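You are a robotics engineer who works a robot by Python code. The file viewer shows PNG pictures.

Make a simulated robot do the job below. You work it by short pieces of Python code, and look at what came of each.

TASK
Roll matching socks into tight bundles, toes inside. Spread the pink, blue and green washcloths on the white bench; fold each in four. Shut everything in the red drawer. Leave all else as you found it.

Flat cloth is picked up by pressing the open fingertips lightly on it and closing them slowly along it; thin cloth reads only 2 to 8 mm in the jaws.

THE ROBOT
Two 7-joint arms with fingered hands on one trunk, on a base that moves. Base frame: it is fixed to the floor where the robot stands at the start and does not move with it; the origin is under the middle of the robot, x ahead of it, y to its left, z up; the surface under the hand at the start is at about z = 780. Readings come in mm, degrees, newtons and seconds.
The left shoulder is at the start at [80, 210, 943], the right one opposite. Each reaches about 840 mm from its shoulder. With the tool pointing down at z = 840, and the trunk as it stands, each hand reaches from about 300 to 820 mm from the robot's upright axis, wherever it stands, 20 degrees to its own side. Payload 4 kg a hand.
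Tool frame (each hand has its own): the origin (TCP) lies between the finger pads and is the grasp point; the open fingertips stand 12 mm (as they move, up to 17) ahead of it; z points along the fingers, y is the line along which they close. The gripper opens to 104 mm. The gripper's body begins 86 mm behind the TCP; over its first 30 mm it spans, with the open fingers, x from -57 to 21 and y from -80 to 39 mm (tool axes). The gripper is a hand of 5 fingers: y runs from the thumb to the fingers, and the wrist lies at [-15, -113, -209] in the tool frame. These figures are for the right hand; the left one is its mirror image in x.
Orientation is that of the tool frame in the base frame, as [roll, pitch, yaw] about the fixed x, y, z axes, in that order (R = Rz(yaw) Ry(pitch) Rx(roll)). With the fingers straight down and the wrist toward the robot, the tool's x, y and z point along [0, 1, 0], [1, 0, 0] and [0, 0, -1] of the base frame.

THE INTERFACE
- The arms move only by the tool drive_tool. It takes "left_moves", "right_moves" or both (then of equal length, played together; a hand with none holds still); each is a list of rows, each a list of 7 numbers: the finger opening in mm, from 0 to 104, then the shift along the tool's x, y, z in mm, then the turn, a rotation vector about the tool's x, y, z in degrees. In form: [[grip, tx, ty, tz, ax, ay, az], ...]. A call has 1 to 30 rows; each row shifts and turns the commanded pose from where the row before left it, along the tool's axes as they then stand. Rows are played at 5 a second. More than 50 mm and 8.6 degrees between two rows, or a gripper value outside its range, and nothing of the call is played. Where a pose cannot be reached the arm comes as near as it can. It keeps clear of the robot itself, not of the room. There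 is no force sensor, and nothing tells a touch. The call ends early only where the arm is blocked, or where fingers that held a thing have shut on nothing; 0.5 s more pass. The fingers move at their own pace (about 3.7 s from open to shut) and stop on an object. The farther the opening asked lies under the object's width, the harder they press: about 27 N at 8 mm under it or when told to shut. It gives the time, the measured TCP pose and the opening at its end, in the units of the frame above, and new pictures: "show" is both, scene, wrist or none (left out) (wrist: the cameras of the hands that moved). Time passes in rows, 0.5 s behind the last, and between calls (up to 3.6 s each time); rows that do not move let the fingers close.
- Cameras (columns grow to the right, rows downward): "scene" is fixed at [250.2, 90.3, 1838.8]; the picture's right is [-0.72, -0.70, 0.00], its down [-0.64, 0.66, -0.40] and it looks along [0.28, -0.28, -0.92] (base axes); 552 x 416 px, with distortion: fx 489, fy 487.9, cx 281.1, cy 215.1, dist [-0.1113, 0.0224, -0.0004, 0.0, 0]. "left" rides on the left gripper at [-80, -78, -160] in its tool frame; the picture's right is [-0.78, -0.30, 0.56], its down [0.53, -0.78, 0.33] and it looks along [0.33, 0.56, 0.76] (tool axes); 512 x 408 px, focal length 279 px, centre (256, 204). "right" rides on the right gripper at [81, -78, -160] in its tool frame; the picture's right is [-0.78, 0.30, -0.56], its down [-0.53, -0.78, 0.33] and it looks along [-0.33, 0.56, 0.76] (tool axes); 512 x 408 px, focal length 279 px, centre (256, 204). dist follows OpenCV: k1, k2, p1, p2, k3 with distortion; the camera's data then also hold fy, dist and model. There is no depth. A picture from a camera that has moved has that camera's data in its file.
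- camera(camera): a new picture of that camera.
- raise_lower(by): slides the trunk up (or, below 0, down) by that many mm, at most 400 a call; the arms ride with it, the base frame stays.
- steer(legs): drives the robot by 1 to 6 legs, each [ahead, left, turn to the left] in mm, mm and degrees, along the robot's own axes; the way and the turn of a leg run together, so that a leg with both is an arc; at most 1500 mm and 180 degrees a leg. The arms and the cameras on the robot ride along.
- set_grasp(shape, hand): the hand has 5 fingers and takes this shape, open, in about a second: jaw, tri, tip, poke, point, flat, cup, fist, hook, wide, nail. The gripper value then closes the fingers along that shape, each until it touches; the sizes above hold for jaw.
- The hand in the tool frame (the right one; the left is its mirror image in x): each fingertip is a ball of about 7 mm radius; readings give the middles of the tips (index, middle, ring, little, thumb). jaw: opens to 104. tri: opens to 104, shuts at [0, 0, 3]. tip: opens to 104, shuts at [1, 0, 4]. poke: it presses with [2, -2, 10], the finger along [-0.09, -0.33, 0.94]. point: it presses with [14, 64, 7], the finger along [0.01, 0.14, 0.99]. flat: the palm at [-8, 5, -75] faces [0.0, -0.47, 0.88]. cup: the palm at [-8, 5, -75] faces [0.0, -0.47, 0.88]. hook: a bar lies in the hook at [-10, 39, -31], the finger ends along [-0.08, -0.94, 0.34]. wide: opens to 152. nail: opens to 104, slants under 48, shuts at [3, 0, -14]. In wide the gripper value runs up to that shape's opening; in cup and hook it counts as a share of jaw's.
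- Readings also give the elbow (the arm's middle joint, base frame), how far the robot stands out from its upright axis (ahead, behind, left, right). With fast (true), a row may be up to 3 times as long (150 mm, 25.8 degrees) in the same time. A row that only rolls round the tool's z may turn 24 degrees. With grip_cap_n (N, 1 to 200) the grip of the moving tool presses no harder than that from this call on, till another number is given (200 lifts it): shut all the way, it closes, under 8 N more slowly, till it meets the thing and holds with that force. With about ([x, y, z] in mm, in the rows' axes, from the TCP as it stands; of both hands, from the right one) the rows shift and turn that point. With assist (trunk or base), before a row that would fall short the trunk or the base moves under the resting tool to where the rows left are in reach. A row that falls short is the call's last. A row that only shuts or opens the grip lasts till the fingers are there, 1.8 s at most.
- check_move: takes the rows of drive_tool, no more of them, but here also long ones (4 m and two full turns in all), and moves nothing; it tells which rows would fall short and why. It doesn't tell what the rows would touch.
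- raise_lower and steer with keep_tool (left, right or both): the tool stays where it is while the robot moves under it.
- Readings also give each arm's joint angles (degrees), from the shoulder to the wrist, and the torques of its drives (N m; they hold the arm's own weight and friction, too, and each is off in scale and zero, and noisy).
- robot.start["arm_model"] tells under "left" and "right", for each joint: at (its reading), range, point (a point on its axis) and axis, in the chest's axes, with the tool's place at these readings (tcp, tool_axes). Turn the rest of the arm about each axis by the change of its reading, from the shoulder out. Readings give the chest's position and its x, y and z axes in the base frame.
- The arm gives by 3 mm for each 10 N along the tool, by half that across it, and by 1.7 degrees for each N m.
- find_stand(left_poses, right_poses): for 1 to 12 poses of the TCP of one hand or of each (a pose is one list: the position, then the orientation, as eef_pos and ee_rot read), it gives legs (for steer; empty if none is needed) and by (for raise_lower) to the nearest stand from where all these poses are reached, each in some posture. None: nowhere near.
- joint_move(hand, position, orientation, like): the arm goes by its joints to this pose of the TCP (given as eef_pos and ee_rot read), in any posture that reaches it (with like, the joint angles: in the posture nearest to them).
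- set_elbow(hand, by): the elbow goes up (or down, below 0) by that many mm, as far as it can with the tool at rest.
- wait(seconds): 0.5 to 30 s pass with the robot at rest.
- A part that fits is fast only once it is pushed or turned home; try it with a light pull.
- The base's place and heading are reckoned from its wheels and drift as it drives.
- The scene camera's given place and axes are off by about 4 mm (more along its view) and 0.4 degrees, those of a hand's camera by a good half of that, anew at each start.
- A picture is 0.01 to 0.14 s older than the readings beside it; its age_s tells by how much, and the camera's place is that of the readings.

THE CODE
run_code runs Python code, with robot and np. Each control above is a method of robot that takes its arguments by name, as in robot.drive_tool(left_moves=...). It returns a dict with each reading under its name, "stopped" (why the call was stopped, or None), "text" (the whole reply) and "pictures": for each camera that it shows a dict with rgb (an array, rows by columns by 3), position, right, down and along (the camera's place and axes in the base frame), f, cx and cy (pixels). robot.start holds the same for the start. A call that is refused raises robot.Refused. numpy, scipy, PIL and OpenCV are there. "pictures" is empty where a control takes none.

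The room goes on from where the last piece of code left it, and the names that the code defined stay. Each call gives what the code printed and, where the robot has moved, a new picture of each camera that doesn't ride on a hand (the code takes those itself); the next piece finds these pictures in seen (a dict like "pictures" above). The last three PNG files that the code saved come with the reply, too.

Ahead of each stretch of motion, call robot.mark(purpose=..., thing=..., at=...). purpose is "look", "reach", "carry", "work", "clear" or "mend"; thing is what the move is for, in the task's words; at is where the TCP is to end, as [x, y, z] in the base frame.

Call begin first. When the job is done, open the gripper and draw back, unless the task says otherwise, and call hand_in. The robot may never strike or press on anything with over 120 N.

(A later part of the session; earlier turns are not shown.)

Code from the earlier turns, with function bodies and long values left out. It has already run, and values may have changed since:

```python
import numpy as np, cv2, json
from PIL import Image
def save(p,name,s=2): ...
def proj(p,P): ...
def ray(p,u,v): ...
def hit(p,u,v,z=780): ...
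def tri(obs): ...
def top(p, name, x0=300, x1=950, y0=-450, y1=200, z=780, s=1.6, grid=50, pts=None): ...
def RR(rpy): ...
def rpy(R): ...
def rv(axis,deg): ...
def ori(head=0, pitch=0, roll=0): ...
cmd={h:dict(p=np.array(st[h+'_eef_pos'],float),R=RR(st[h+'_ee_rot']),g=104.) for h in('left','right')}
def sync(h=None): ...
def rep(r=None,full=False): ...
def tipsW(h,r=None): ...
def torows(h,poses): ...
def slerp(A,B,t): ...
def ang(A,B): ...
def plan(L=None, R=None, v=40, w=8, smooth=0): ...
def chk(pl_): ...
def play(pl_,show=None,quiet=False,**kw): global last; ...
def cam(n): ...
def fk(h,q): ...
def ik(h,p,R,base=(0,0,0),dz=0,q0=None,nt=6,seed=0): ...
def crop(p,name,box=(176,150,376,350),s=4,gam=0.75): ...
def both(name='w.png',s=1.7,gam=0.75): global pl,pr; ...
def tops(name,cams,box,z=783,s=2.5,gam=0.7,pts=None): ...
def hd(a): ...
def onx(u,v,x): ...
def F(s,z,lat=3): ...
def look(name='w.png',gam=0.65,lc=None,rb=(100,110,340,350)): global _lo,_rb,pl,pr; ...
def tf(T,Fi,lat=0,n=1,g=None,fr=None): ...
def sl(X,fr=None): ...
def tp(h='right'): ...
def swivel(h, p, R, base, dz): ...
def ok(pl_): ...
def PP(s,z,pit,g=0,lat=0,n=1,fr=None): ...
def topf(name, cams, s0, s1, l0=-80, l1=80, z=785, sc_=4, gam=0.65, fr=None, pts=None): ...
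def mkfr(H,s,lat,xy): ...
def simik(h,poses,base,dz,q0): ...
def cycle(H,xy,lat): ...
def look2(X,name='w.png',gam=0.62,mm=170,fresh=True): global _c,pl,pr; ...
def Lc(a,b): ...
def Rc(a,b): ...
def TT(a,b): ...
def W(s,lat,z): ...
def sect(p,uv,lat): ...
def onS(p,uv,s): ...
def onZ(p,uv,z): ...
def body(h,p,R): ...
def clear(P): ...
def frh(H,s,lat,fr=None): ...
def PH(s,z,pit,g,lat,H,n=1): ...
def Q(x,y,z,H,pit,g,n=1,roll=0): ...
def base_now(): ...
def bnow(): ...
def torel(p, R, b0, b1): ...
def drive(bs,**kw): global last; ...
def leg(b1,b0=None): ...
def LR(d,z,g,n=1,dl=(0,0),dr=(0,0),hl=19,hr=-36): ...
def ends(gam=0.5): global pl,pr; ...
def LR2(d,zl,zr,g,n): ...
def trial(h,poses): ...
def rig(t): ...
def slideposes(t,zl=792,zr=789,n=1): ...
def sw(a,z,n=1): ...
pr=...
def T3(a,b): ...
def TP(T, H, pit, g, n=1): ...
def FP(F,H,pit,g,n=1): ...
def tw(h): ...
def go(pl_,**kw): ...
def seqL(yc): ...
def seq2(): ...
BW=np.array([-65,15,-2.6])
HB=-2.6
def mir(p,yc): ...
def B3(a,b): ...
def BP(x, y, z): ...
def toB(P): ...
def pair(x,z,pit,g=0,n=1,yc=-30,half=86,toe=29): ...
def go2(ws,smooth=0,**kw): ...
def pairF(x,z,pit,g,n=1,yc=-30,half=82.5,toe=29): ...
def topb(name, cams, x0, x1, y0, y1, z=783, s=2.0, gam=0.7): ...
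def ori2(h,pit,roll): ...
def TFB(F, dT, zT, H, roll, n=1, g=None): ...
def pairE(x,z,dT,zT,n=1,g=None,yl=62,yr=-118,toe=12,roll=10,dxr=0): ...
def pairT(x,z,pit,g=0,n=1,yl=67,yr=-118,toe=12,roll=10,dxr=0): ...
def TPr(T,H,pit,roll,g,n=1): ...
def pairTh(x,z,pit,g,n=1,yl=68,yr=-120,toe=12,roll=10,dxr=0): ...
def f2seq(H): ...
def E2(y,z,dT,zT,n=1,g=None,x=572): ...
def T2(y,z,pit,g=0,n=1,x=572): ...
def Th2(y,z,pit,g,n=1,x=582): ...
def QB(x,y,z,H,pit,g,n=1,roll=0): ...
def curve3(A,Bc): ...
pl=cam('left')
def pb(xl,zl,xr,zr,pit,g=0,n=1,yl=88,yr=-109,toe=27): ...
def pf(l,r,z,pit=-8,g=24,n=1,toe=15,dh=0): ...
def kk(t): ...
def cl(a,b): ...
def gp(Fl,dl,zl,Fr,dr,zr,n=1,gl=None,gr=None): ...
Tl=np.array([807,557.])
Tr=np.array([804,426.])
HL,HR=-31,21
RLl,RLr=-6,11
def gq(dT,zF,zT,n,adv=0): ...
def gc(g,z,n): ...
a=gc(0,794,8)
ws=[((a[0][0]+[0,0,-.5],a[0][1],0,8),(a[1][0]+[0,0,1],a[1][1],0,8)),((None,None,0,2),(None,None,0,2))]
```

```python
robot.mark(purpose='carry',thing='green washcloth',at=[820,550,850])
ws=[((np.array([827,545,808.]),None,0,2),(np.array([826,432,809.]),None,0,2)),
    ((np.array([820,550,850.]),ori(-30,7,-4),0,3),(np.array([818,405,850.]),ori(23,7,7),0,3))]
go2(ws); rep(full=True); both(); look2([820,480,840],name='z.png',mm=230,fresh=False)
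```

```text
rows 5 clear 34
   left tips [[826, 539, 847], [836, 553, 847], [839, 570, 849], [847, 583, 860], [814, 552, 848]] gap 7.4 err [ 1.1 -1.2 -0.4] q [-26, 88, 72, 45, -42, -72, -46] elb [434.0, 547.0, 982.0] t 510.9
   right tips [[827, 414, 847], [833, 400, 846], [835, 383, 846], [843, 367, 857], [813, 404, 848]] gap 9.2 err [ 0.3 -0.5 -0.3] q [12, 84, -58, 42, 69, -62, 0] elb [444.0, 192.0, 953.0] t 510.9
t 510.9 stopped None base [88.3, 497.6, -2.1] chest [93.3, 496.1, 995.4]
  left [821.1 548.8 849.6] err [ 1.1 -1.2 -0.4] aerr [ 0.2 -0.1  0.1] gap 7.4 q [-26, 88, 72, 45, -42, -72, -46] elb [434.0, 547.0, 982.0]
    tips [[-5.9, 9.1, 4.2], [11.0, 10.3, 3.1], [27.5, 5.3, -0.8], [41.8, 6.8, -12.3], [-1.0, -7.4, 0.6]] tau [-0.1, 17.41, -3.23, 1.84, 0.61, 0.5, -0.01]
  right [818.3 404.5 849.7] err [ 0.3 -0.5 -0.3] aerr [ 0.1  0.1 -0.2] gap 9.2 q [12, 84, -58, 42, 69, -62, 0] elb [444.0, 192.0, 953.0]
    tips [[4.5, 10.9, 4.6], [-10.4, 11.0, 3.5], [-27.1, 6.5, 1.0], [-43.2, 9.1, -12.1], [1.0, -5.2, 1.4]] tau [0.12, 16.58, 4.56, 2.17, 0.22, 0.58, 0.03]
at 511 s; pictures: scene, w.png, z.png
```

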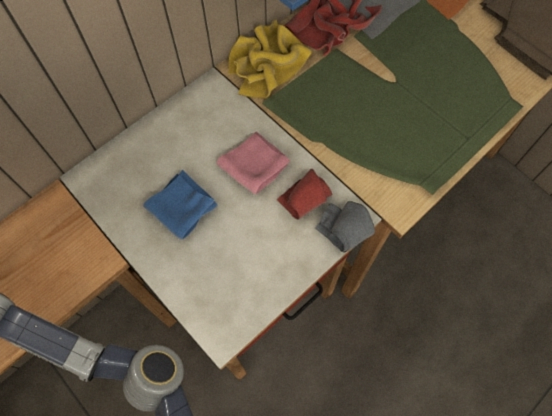

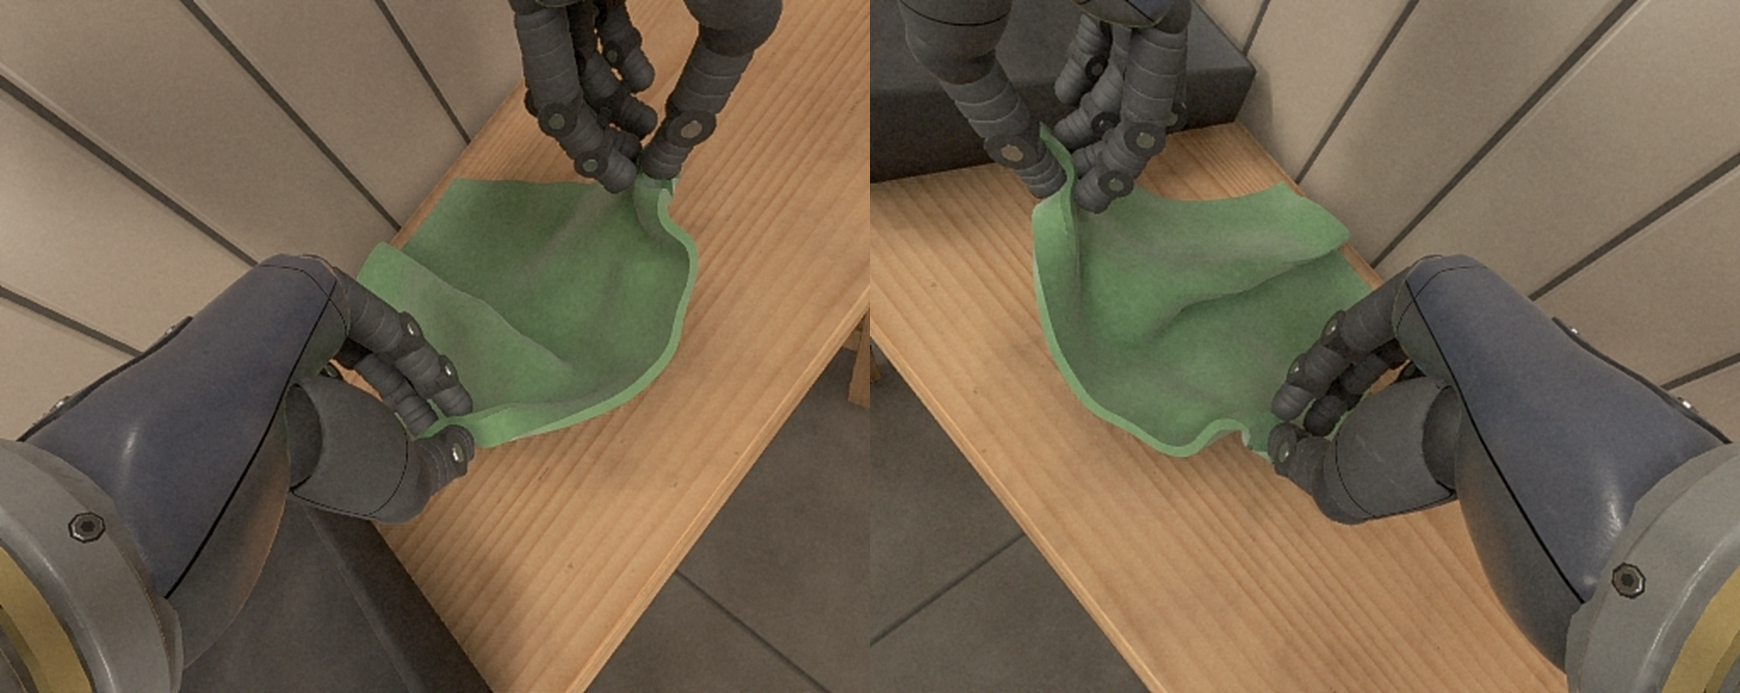

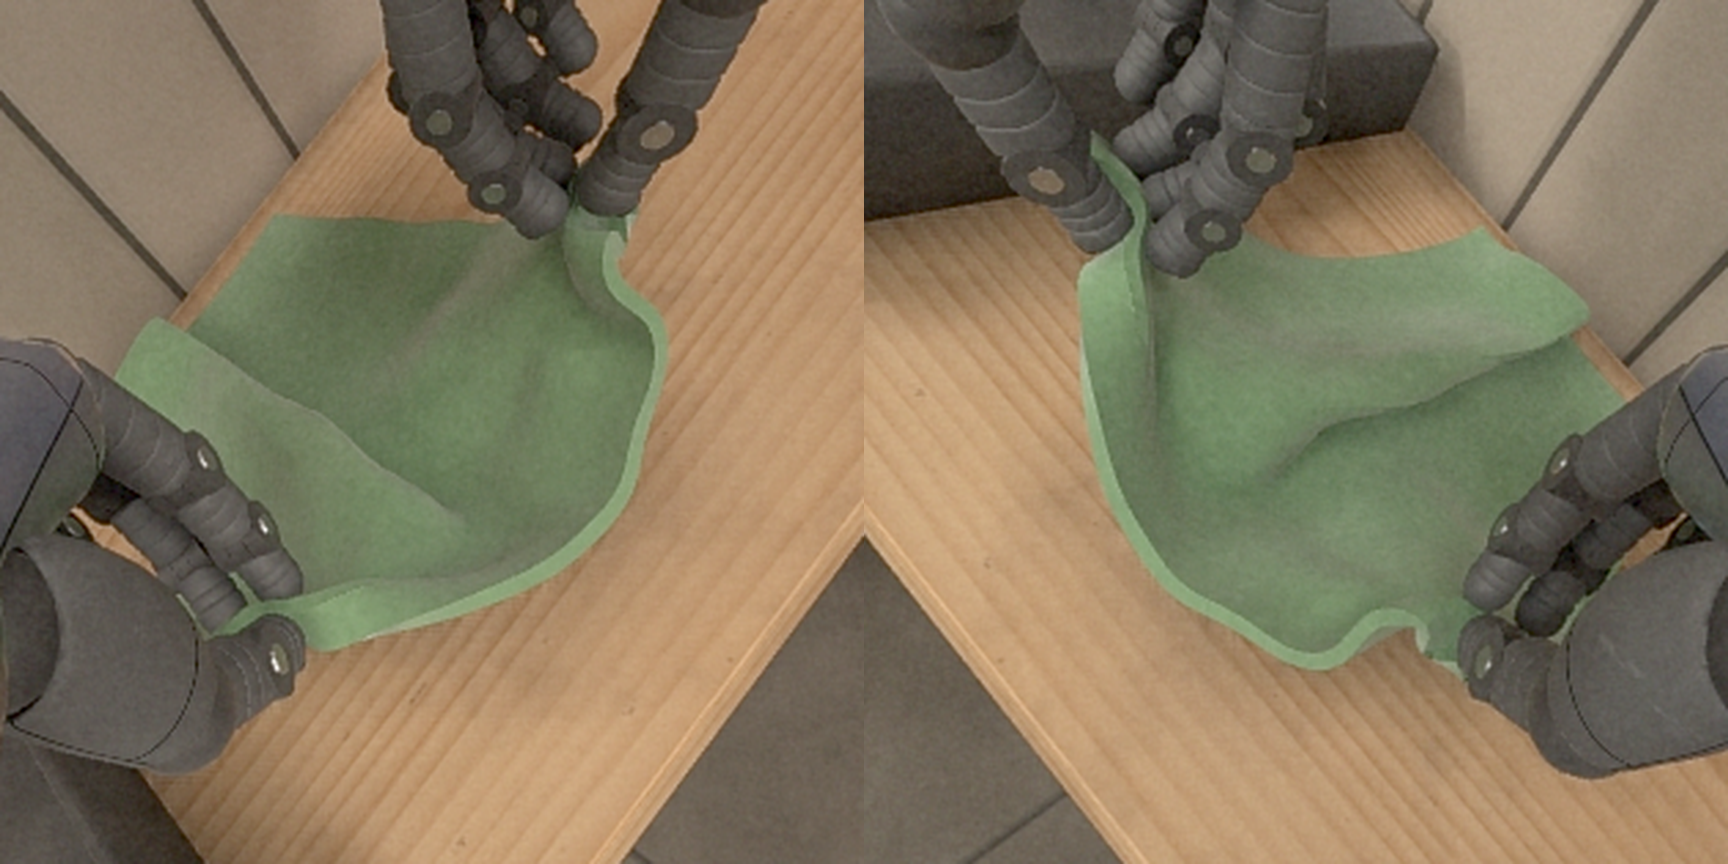

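```python
e=pb(668,1038,668,1038,25,yl=64,yr=-120,toe=27)
b0=bnow()
eL=torel(e[0][0],e[0][1],b0,BW); eR=torel(e[1][0],e[1][1],b0,BW)
print(eL[0],eR[0])
robot.mark(purpose='carry',thing='green washcloth',at=eL[0].tolist())
ws=[((np.array([812,540,935.]),ori(-29,16,-2),0),(np.array([810,365,935.]),ori(24,16,3),0)),
    ((eL[0],eL[1],0),(eR[0],eR[1],0))]
P=plan(L=[w[0] for w in ws],R=[w[1] for w in ws],v=28,smooth=1); print(clear(P))
assert min(clear(P))>8
go(P); rep(full=True); both()
```

```text
[ 823.3  522.6 1038. ] [ 816.6  338.8 1038. ]
[76, 84, 93, 100, 105, 109, 113, 117]
   left tips [[829, 510, 1039], [838, 527, 1040], [841, 544, 1041], [845, 558, 1052], [820, 524, 1035]] gap 7.1 err [ 0.5 -0.2  0.5] q [-32, 102, 67, 52, -41, -71, -45] elb [412.0, 523.0, 1051.0] t 513.8
   right tips [[823, 348, 1039], [832, 332, 1039], [834, 316, 1040], [835, 300, 1052], [811, 338, 1035]] gap 7.2 err [-0.2 -0.9  0.1] q [24, 94, -50, 53, 70, -62, -3] elb [424.0, 139.0, 1007.0] t 513.8
t 513.8 stopped None base [88.3, 497.6, -2.1] chest [92.9, 495.7, 996.3]
  left [ 823.8  522.4 1038.5] err [ 0.5 -0.2  0.5] aerr [ 0.   0.2 -0.2] gap 7.1 q [-32, 102, 67, 52, -41, -71, -45] elb [412.0, 523.0, 1051.0]
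    tips [[-8.1, 9.9, 4.4], [11.0, 10.3, 3.1], [27.5, 5.3, -0.8], [41.8, 6.8, -12.3], [-0.3, -5.7, 1.3]] tau [0.22, 17.26, -4.01, 1.45, 0.62, 0.81, -0.05]
  right [ 816.4  337.9 1038.1] err [-0.2 -0.9  0.1] aerr [ 0.2 -0.  -0.1] gap 7.2 q [24, 94, -50, 53, 70, -62, -3] elb [424.0, 139.0, 1007.0]
    tips [[6.8, 9.7, 3.8], [-12.4, 11.2, 3.9], [-27.3, 6.4, 1.3], [-42.4, 7.1, -12.3], [2.2, -5.5, 0.5]] tau [0.53, 15.07, 4.92, 1.54, -0.15, 0.8, 0.04]
at 514 s; pictures: scene, w.png
```

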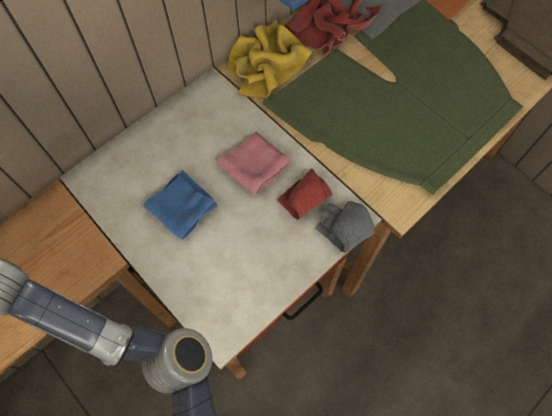

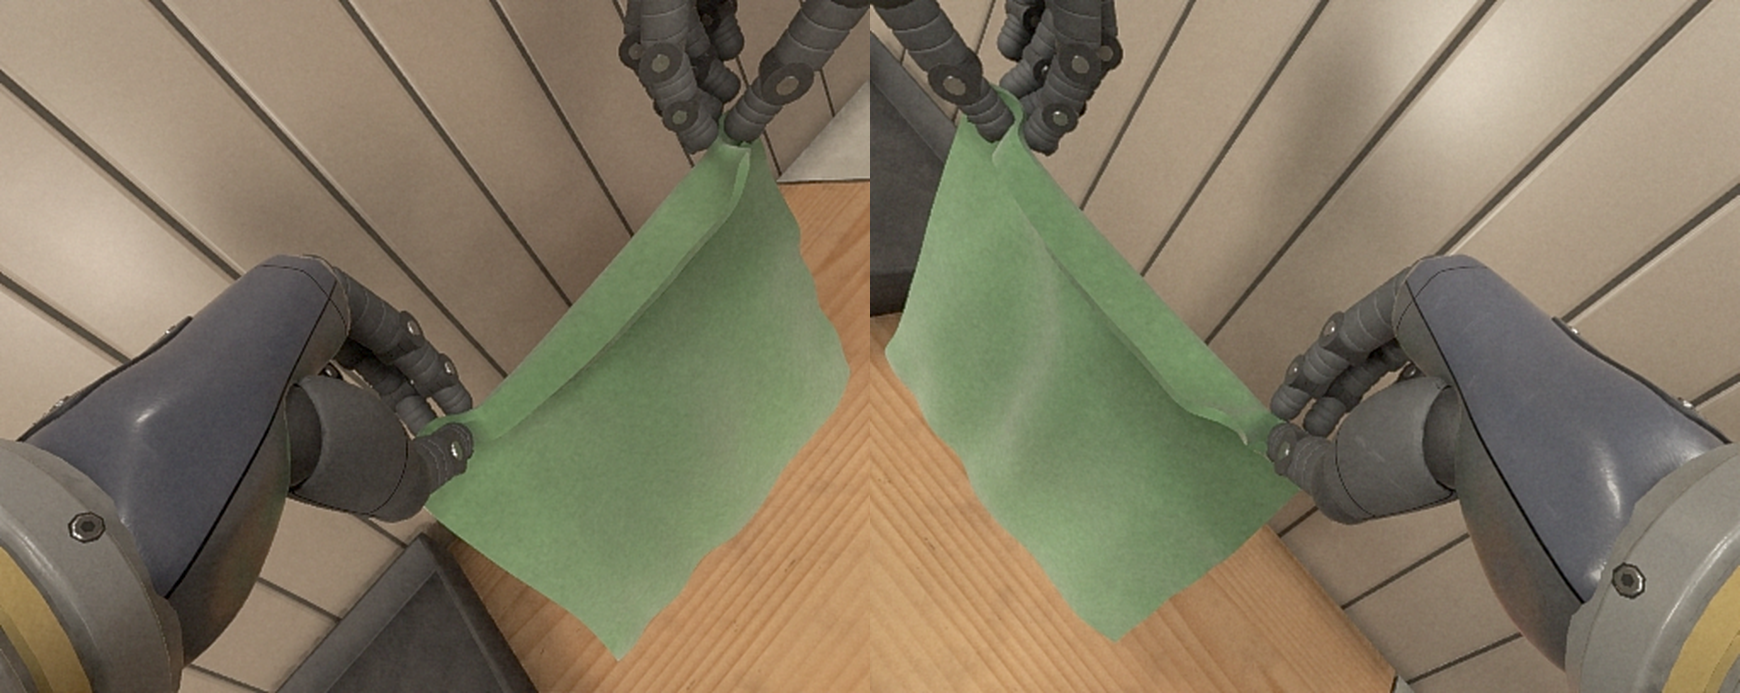

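```python
print(B3((618,661),(886,352)),B3((850,376),(1116,641)))
print(B3((497,440),(993,158)),B3((747,148),(1247,443)))
```

```text
(array([833., 555., 832.]), 3.5) (array([827., 316., 822.]), 0.7)
(array([ 812.,  510., 1027.]), 0.9) (array([ 804.,  350., 1030.]), 3.1)
at 514 s; pictures: none, as the robot has not moved
```

```python
robot.mark(purpose='carry',thing='green washcloth',at=BP(668,64,1038).tolist())
r=drive([(-50,260,-2.4),BW]); rep(); both()
print(toB(cmd['left']['p']),toB(cmd['right']['p']))
topb('t.png',[pl,pr,cam('scene')],400,860,-340,170,z=780,s=1.1)
```

```text
[[-129. -243.   -0.]
 [  -4. -245.   -0.]] None [-65.0, 21.3, -3.2] 517.8
t 517.8 stopped None base [-65.0, 21.3, -3.2] chest [-61.2, 14.8, 996.2]
  left [ 669.6   32.  1037.9] err [0. 0. 0.] aerr [0. 0. 0.] gap 7.1 q [-32, 102, 66, 52, -41, -71, -45] elb [257.0, 37.0, 1050.0]
  right [ 660.6 -152.5 1037.9] err [0. 0. 0.] aerr [0. 0. 0.] gap 7.2 q [24, 94, -50, 53, 70, -62, -3] elb [266.0, -345.0, 1007.0]
[ 667.5   62.3 1037.9] [ 666.8 -122.4 1037.9]
at 519 s; pictures: scene, w.png, t.png
```

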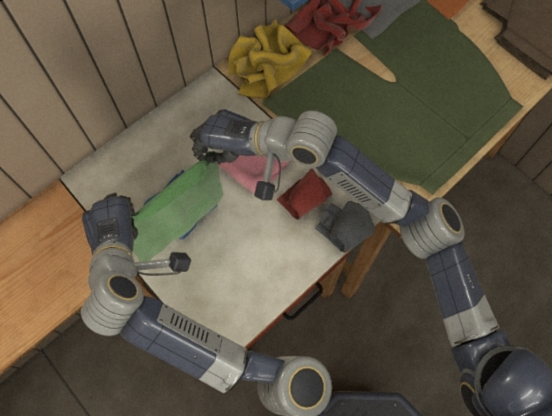

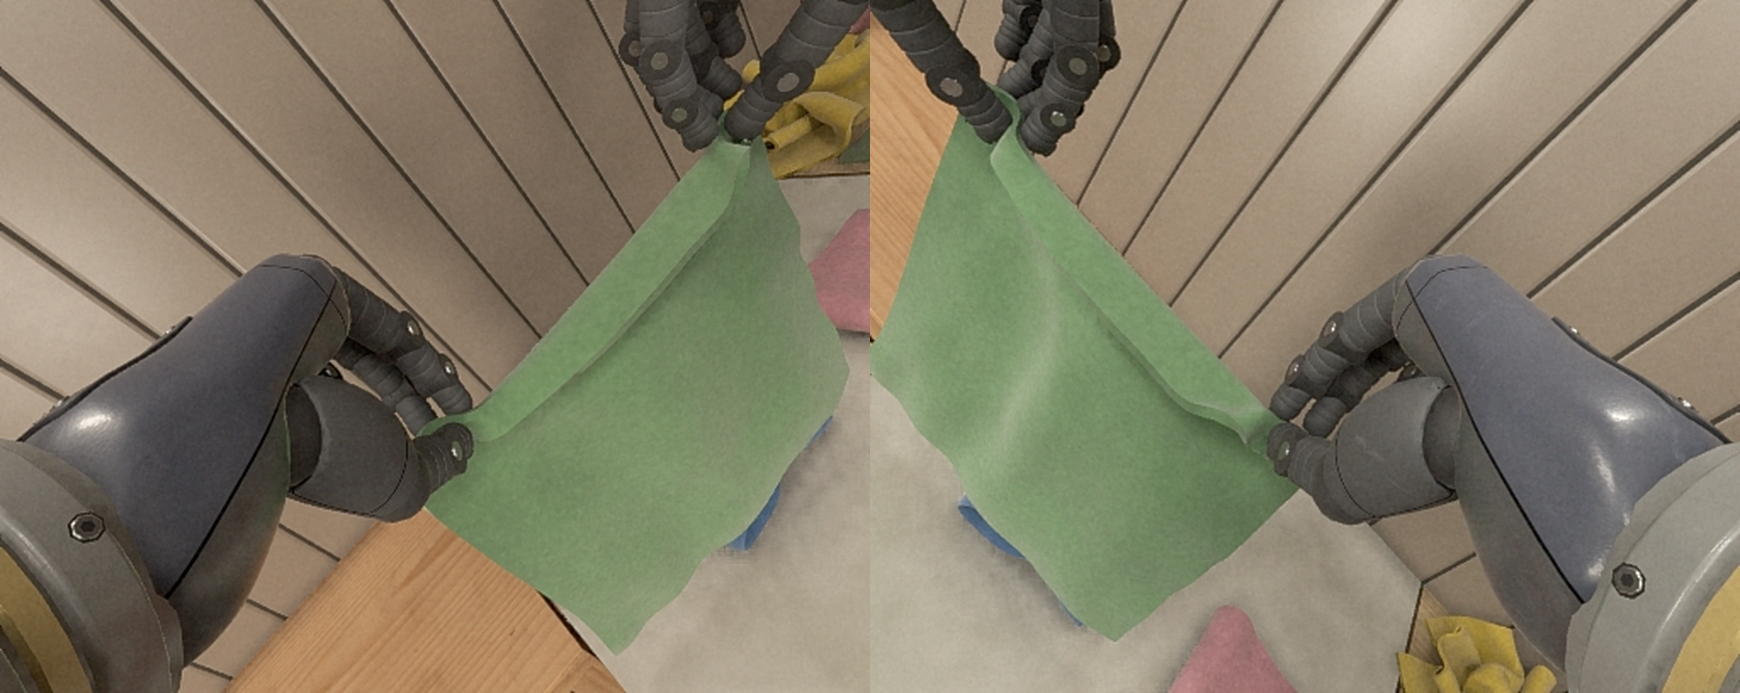

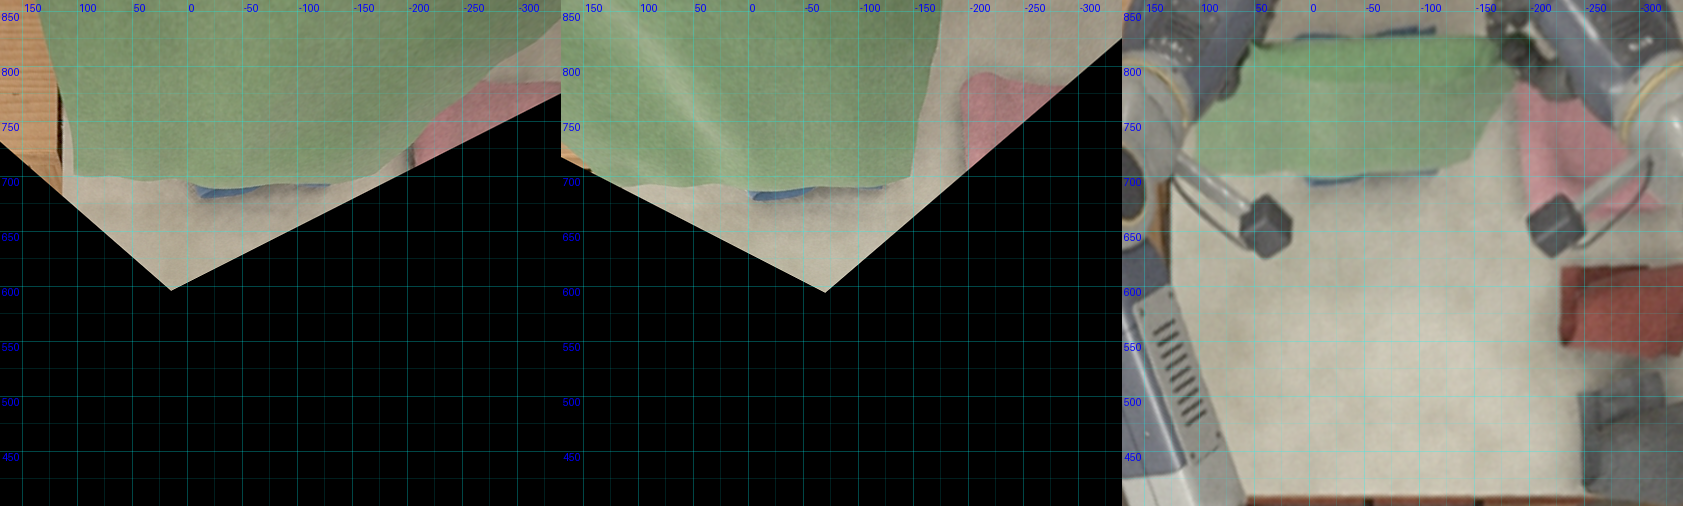

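```python
robot.mark(purpose='work',thing='green washcloth',at=BP(460,64,826).tolist())
def pg(x,z,pit,n=1,yl=65,yr=-118): return pb(x,z,x,z,pit,n=n,yl=yl,yr=yr)
ws=[pg(661,1012,25),pg(648,986,25),pg(598,945,24),pg(538,892,22),pg(488,848,18),pg(461,824,12,n=2,yl=64,yr=-117)]
P=plan(L=[w[0] for w in ws],R=[w[1] for w in ws],v=26,smooth=1); print(clear(P))
go(P); rep(); both()
topb('t.png',[pl,pr,cam('scene')],350,720,-220,170,z=784,s=1.5)
```

```text
[116, 116, 116, 116, 115, 115, 114, 113, 112, 111, 110, 108, 105, 102, 95, 88]
   left tips [[469, 31, 822], [476, 48, 823], [480, 67, 825], [487, 78, 838], [459, 46, 822]] gap 5.8 err [-0.1  0.3  0.3] q [-65, 77, 78, 108, -36, -83, -63] elb [115.0, -56.0, 924.0] t 523.3
   right tips [[463, -128, 822], [471, -144, 822], [472, -160, 824], [477, -174, 837], [449, -138, 821]] gap 7.8 err [-0.2  0.4 -0.2] q [49, 64, -68, 109, 52, -72, 21] elb [155.0, -419.0, 860.0] t 523.3
t 523.3 stopped None base [-65.0, 21.2, -3.2] chest [-62.4, 15.1, 996.2]
  left [463.3  43.3 824.3] err [-0.1  0.3  0.3] aerr [-0.1 -0.2  0.2] gap 5.8 q [-65, 77, 78, 108, -36, -83, -63] elb [115.0, -56.0, 924.0]
  right [ 455.  -137.4  823.8] err [-0.2  0.4 -0.2] aerr [-0.2 -0.1  0.1] gap 7.8 q [49, 64, -68, 109, 52, -72, 21] elb [155.0, -419.0, 860.0]
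at 523 s; pictures: scene, w.png, t.png
```

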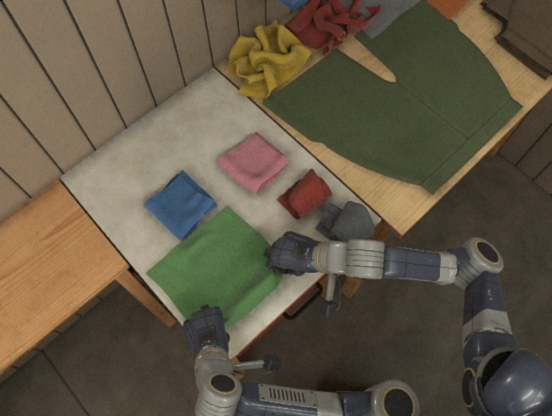

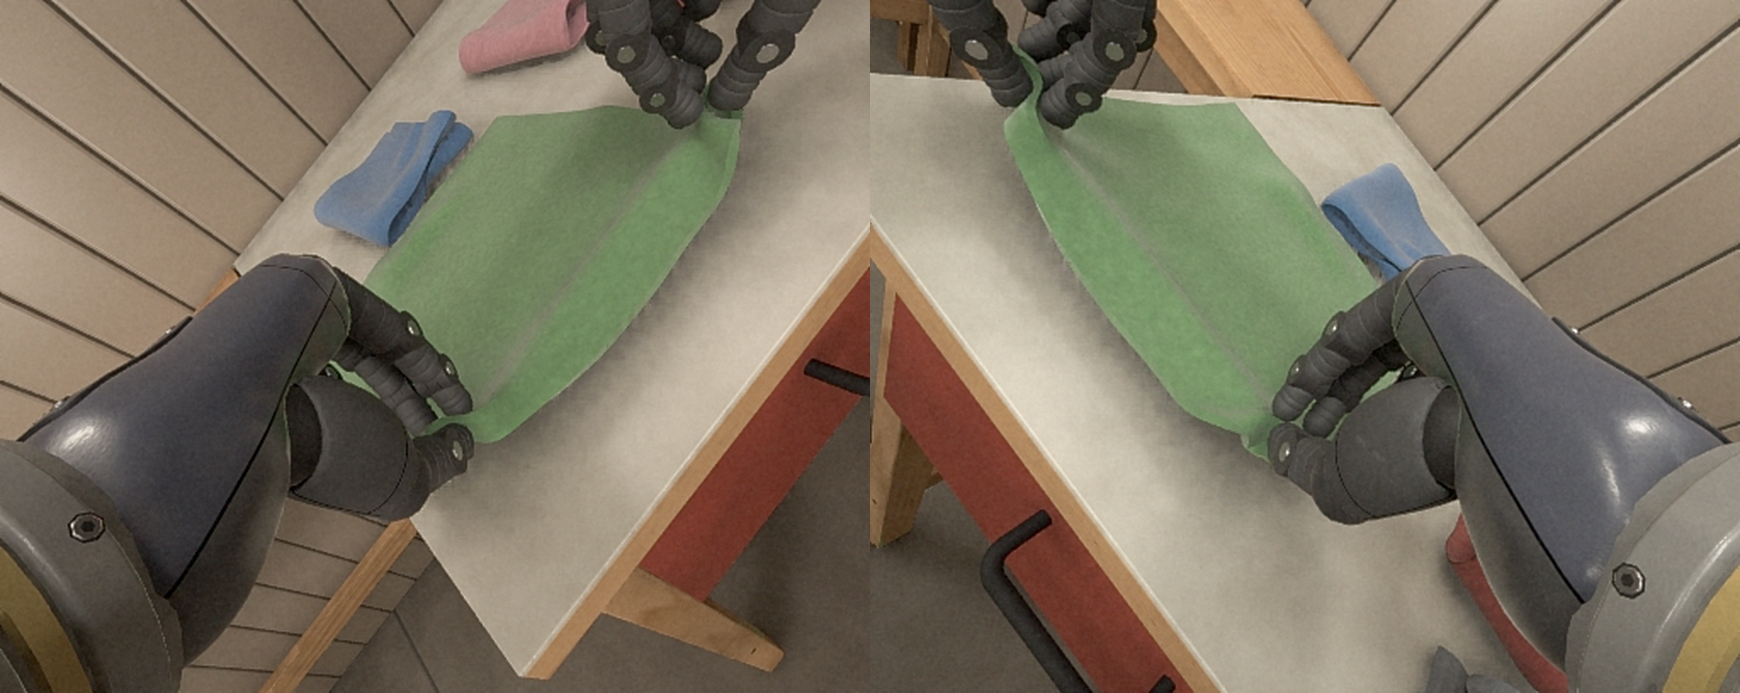

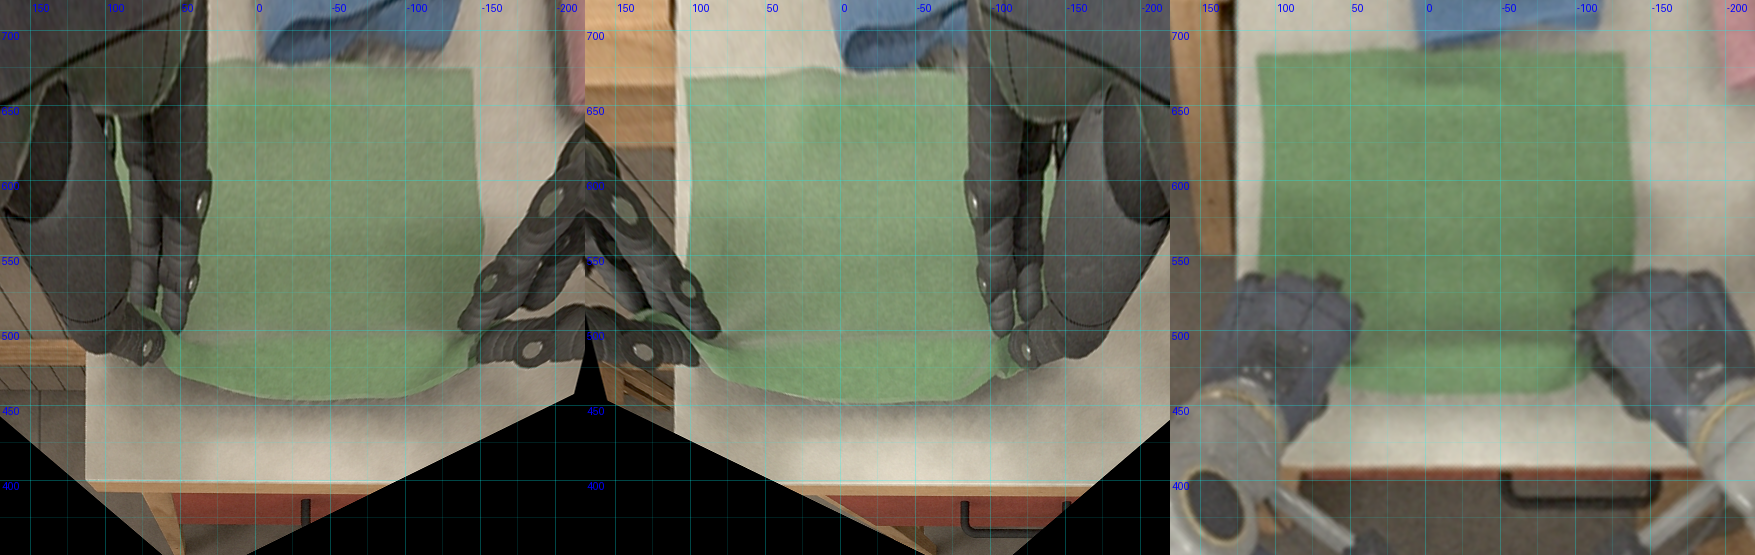

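```python
robot.mark(purpose='clear',thing='green washcloth',at=BP(440,72,800).tolist())
def pf2(x,z,pit,g,n,yl=61,yr=-114,toe=27): return FP(BP(x,yl,z),HB-toe,pit,g,n),FP(BP(x,yr,z),HB+toe,pit,g,n)
ws=[pg(455,808,4,n=3,yl=64,yr=-116),pf2(461,800,-2,14,3),pf2(461,799,-6,40,5),pf2(461,799,-6,40,1)]
go2(ws); rep(); both()
topb('t.png',[pl,pr,cam('scene')],350,720,-220,170,z=784,s=1.5)
```

```text
rows 12 clear 60
   left tips [[460, 35, 799], [470, 49, 799], [478, 64, 803], [487, 76, 815], [417, 67, 806]] gap 38.9 err [ 0.5 -0.2  0.3] q [-62, 78, 73, 99, -54, -92, -56] elb [133.0, -51.0, 929.0] t 525.9
   right tips [[453, -128, 799], [460, -144, 799], [468, -159, 803], [477, -170, 815], [406, -156, 805]] gap 40.0 err [ 0.   0.7 -0. ] q [43, 72, -68, 101, 63, -86, 22] elb [189.0, -413.0, 897.0] t 525.9
t 525.9 stopped None base [-65.0, 21.2, -3.2] chest [-62.3, 15.1, 996.6]
  left [440.8  52.9 805.9] err [ 0.5 -0.2  0.3] aerr [-0.1 -0.   0.1] gap 38.9 q [-62, 78, 73, 99, -54, -92, -56] elb [133.0, -51.0, 929.0]
  right [ 431.3 -145.   805.6] err [ 0.   0.7 -0. ] aerr [ 0.3 -0.1  0.1] gap 40.0 q [43, 72, -68, 101, 63, -86, 22] elb [189.0, -413.0, 897.0]
at 526 s; pictures: scene, w.png, t.png
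```

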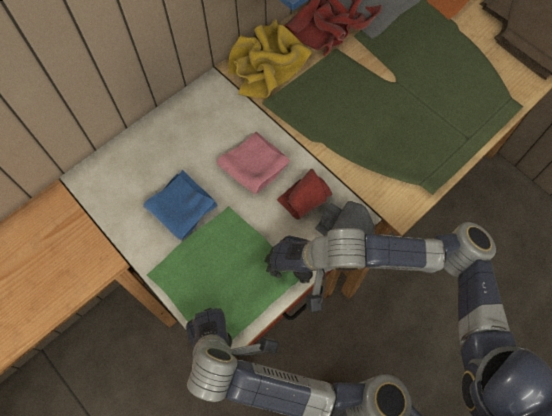

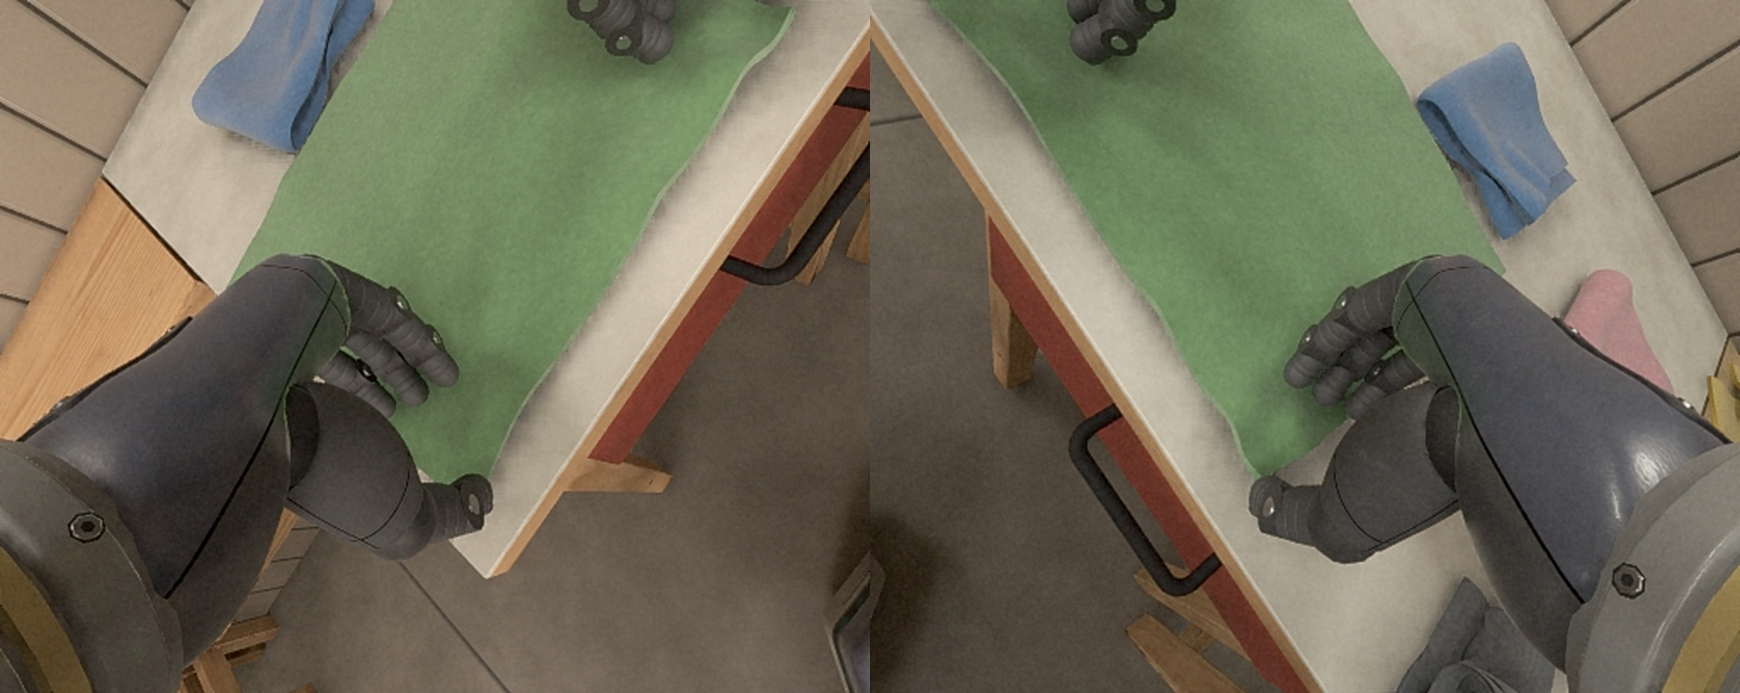

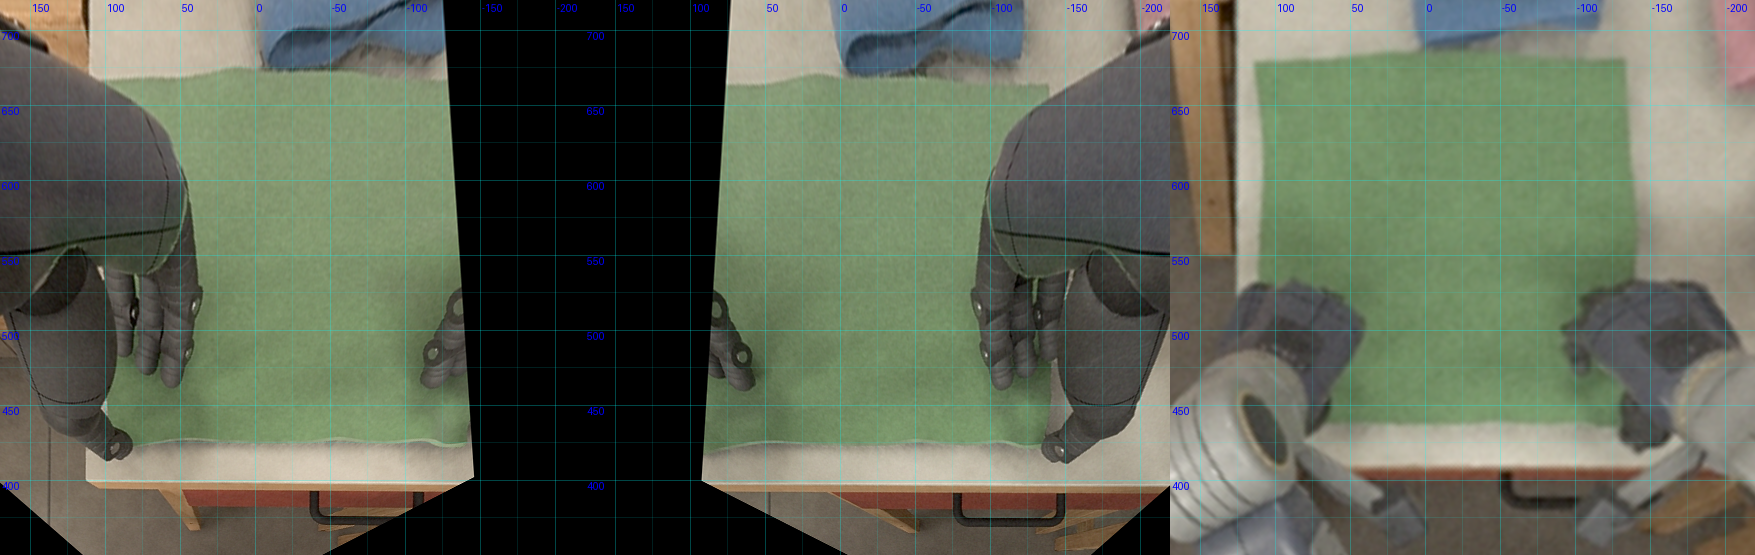

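```python
robot.mark(purpose='reach',thing='green washcloth',at=BP(407,66,780).tolist())
k=dict(yl=66,yr=-105)
go2([pairE(470,812,60,812,3,**k)])
last=robot.wait(seconds=1.0)
both(); topb('s.png',[pl,pr,cam('scene')],350,720,-220,170,z=784,s=1.5)
XE=422
ws=[pairE(470,791.3,60,800,3,**k),pairE(XE+15,791.3,60,795,4,**k),pairE(XE,791.3,60,772,3,**k),pairE(XE,791.3,46,761,2,**k),pairE(XE,791.3,35,761,3,**k)]
go2(ws); rep(); both()
topb('t.png',[cam('scene')],350,720,-220,170,z=784,s=1.5)
print([np.round(toB(t)) for t in tipsW('left')],[np.round(toB(t)) for t in tipsW('right')])
```

```text
rows 3 clear 64
   left tips [[471, 39, 813], [476, 55, 810], [481, 72, 811], [486, 87, 821], [416, 59, 811]] gap 44.3 err [ 0.6 -0.2  0.1] q [-64, 81, 78, 106, -49, -86, -46] elb [122.0, -58.0, 943.0] t 527.0
   right tips [[465, -121, 813], [467, -136, 811], [470, -153, 811], [474, -169, 821], [407, -135, 813]] gap 45.1 err [0.4 0.4 0.7] q [45, 66, -65, 107, 55, -83, 40] elb [173.0, -410.0, 868.0] t 527.0
rows 15 clear 58
   left tips [[418, 43, 791], [428, 56, 791], [431, 75, 789], [429, 93, 797], [395, 55, 768]] gap 28.7 err [-0.4  0.2  1.2] q [-97, 54, 118, 126, 31, -58, -73] elb [-35.0, -20.0, 828.0] t 531.4
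   right tips [[414, -118, 791], [420, -134, 792], [420, -150, 790], [417, -170, 797], [384, -129, 765]] gap 30.1 err [-0.6  0.   0.8] q [99, 35, -119, 127, 3, -29, 34] elb [-51.0, -368.0, 755.0] t 531.4
t 531.4 stopped None base [-65.0, 21.3, -3.2] chest [-64.3, 15.4, 996.6]
  left [405.7  52.5 780. ] err [-0.4  0.2  1.2] aerr [ 0.   0.1 -0.2] gap 28.7 q [-97, 54, 118, 126, 31, -58, -73] elb [-35.0, -20.0, 828.0]
  right [ 397.3 -127.8  779.6] err [-0.6  0.   0.8] aerr [-0.3  0.   0.1] gap 30.1 q [99, 35, -119, 127, 3, -29, 34] elb [-51.0, -368.0, 755.0]
[array([416.,  62., 791.]), array([425.,  76., 791.]), array([427.,  94., 789.]), array([425., 112., 797.]), array([392.,  73., 768.])] [array([419., -99., 791.]), array([ 426., -115.,  792.]), array([ 427., -131.,  790.]), array([ 424., -151.,  797.]), array([ 389., -112.,  765.])]
at 532 s; pictures: scene, s.png, w.png, t.png
```

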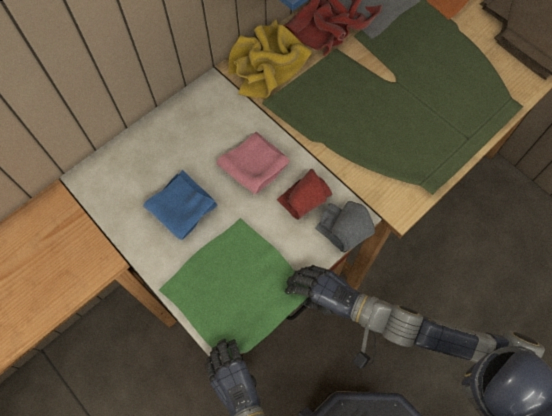

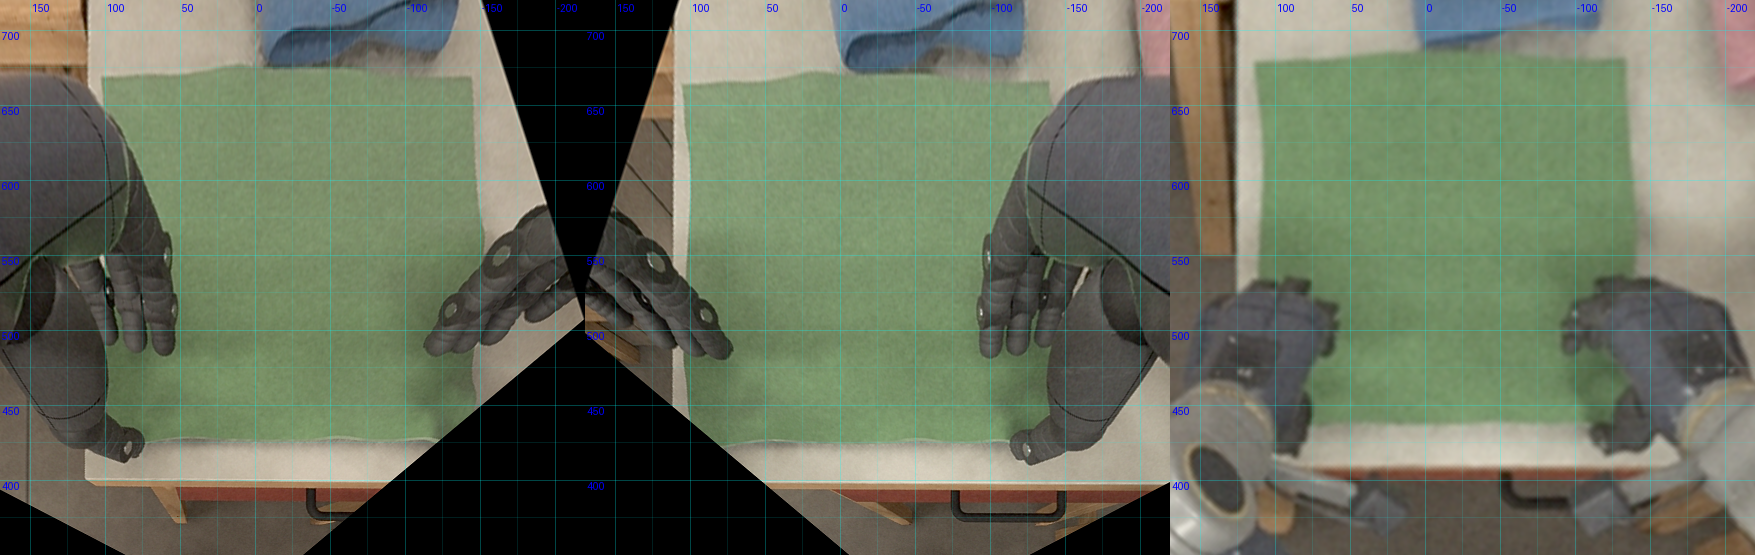

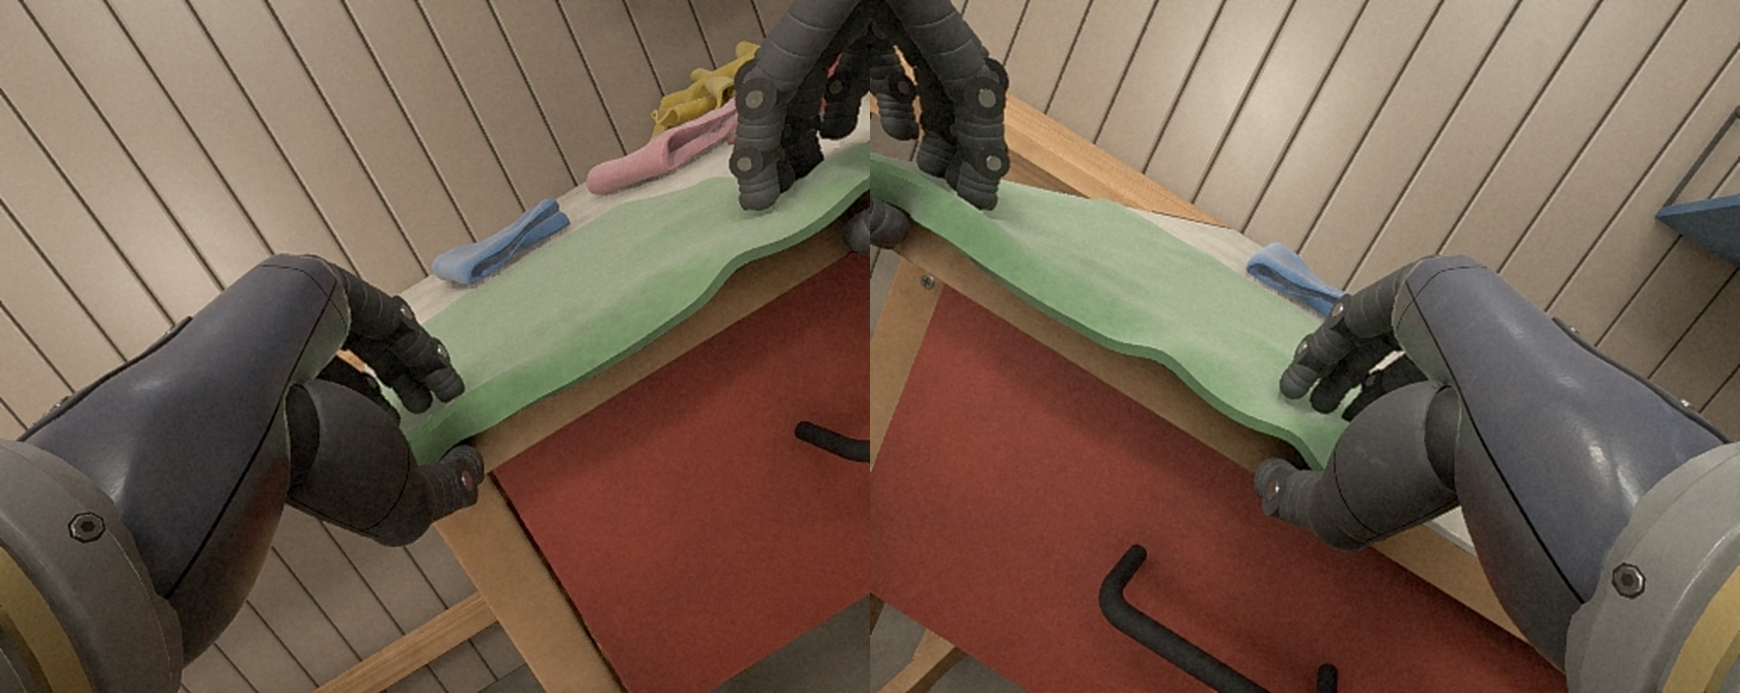

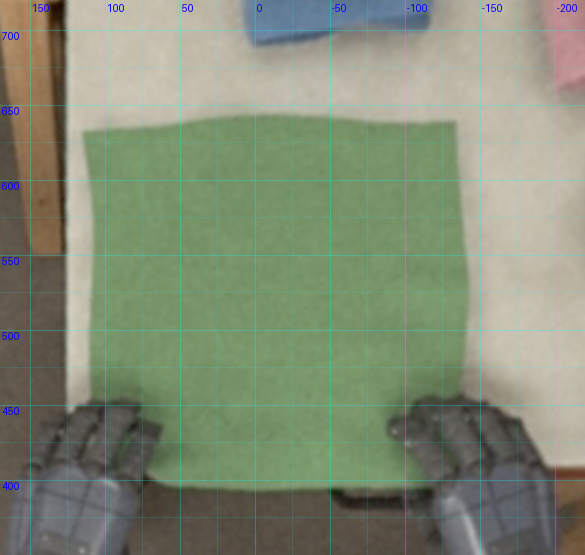

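```python
ims=[crop(pl,None,(220,215,320,305),8,0.5),crop(pr,None,(200,215,300,305),8,0.5),crop(pr,None,(0,75,70,160),8,0.5),crop(pl,None,(442,75,512,160),8,0.5)]
im=Image.new('RGB',(1600,1400))
for k_,i in enumerate(ims): im.paste(i,(800*(k_%2),720*(k_//2)))
im.save('z.png')
```

```text
at 532 s; pictures: z.png
```

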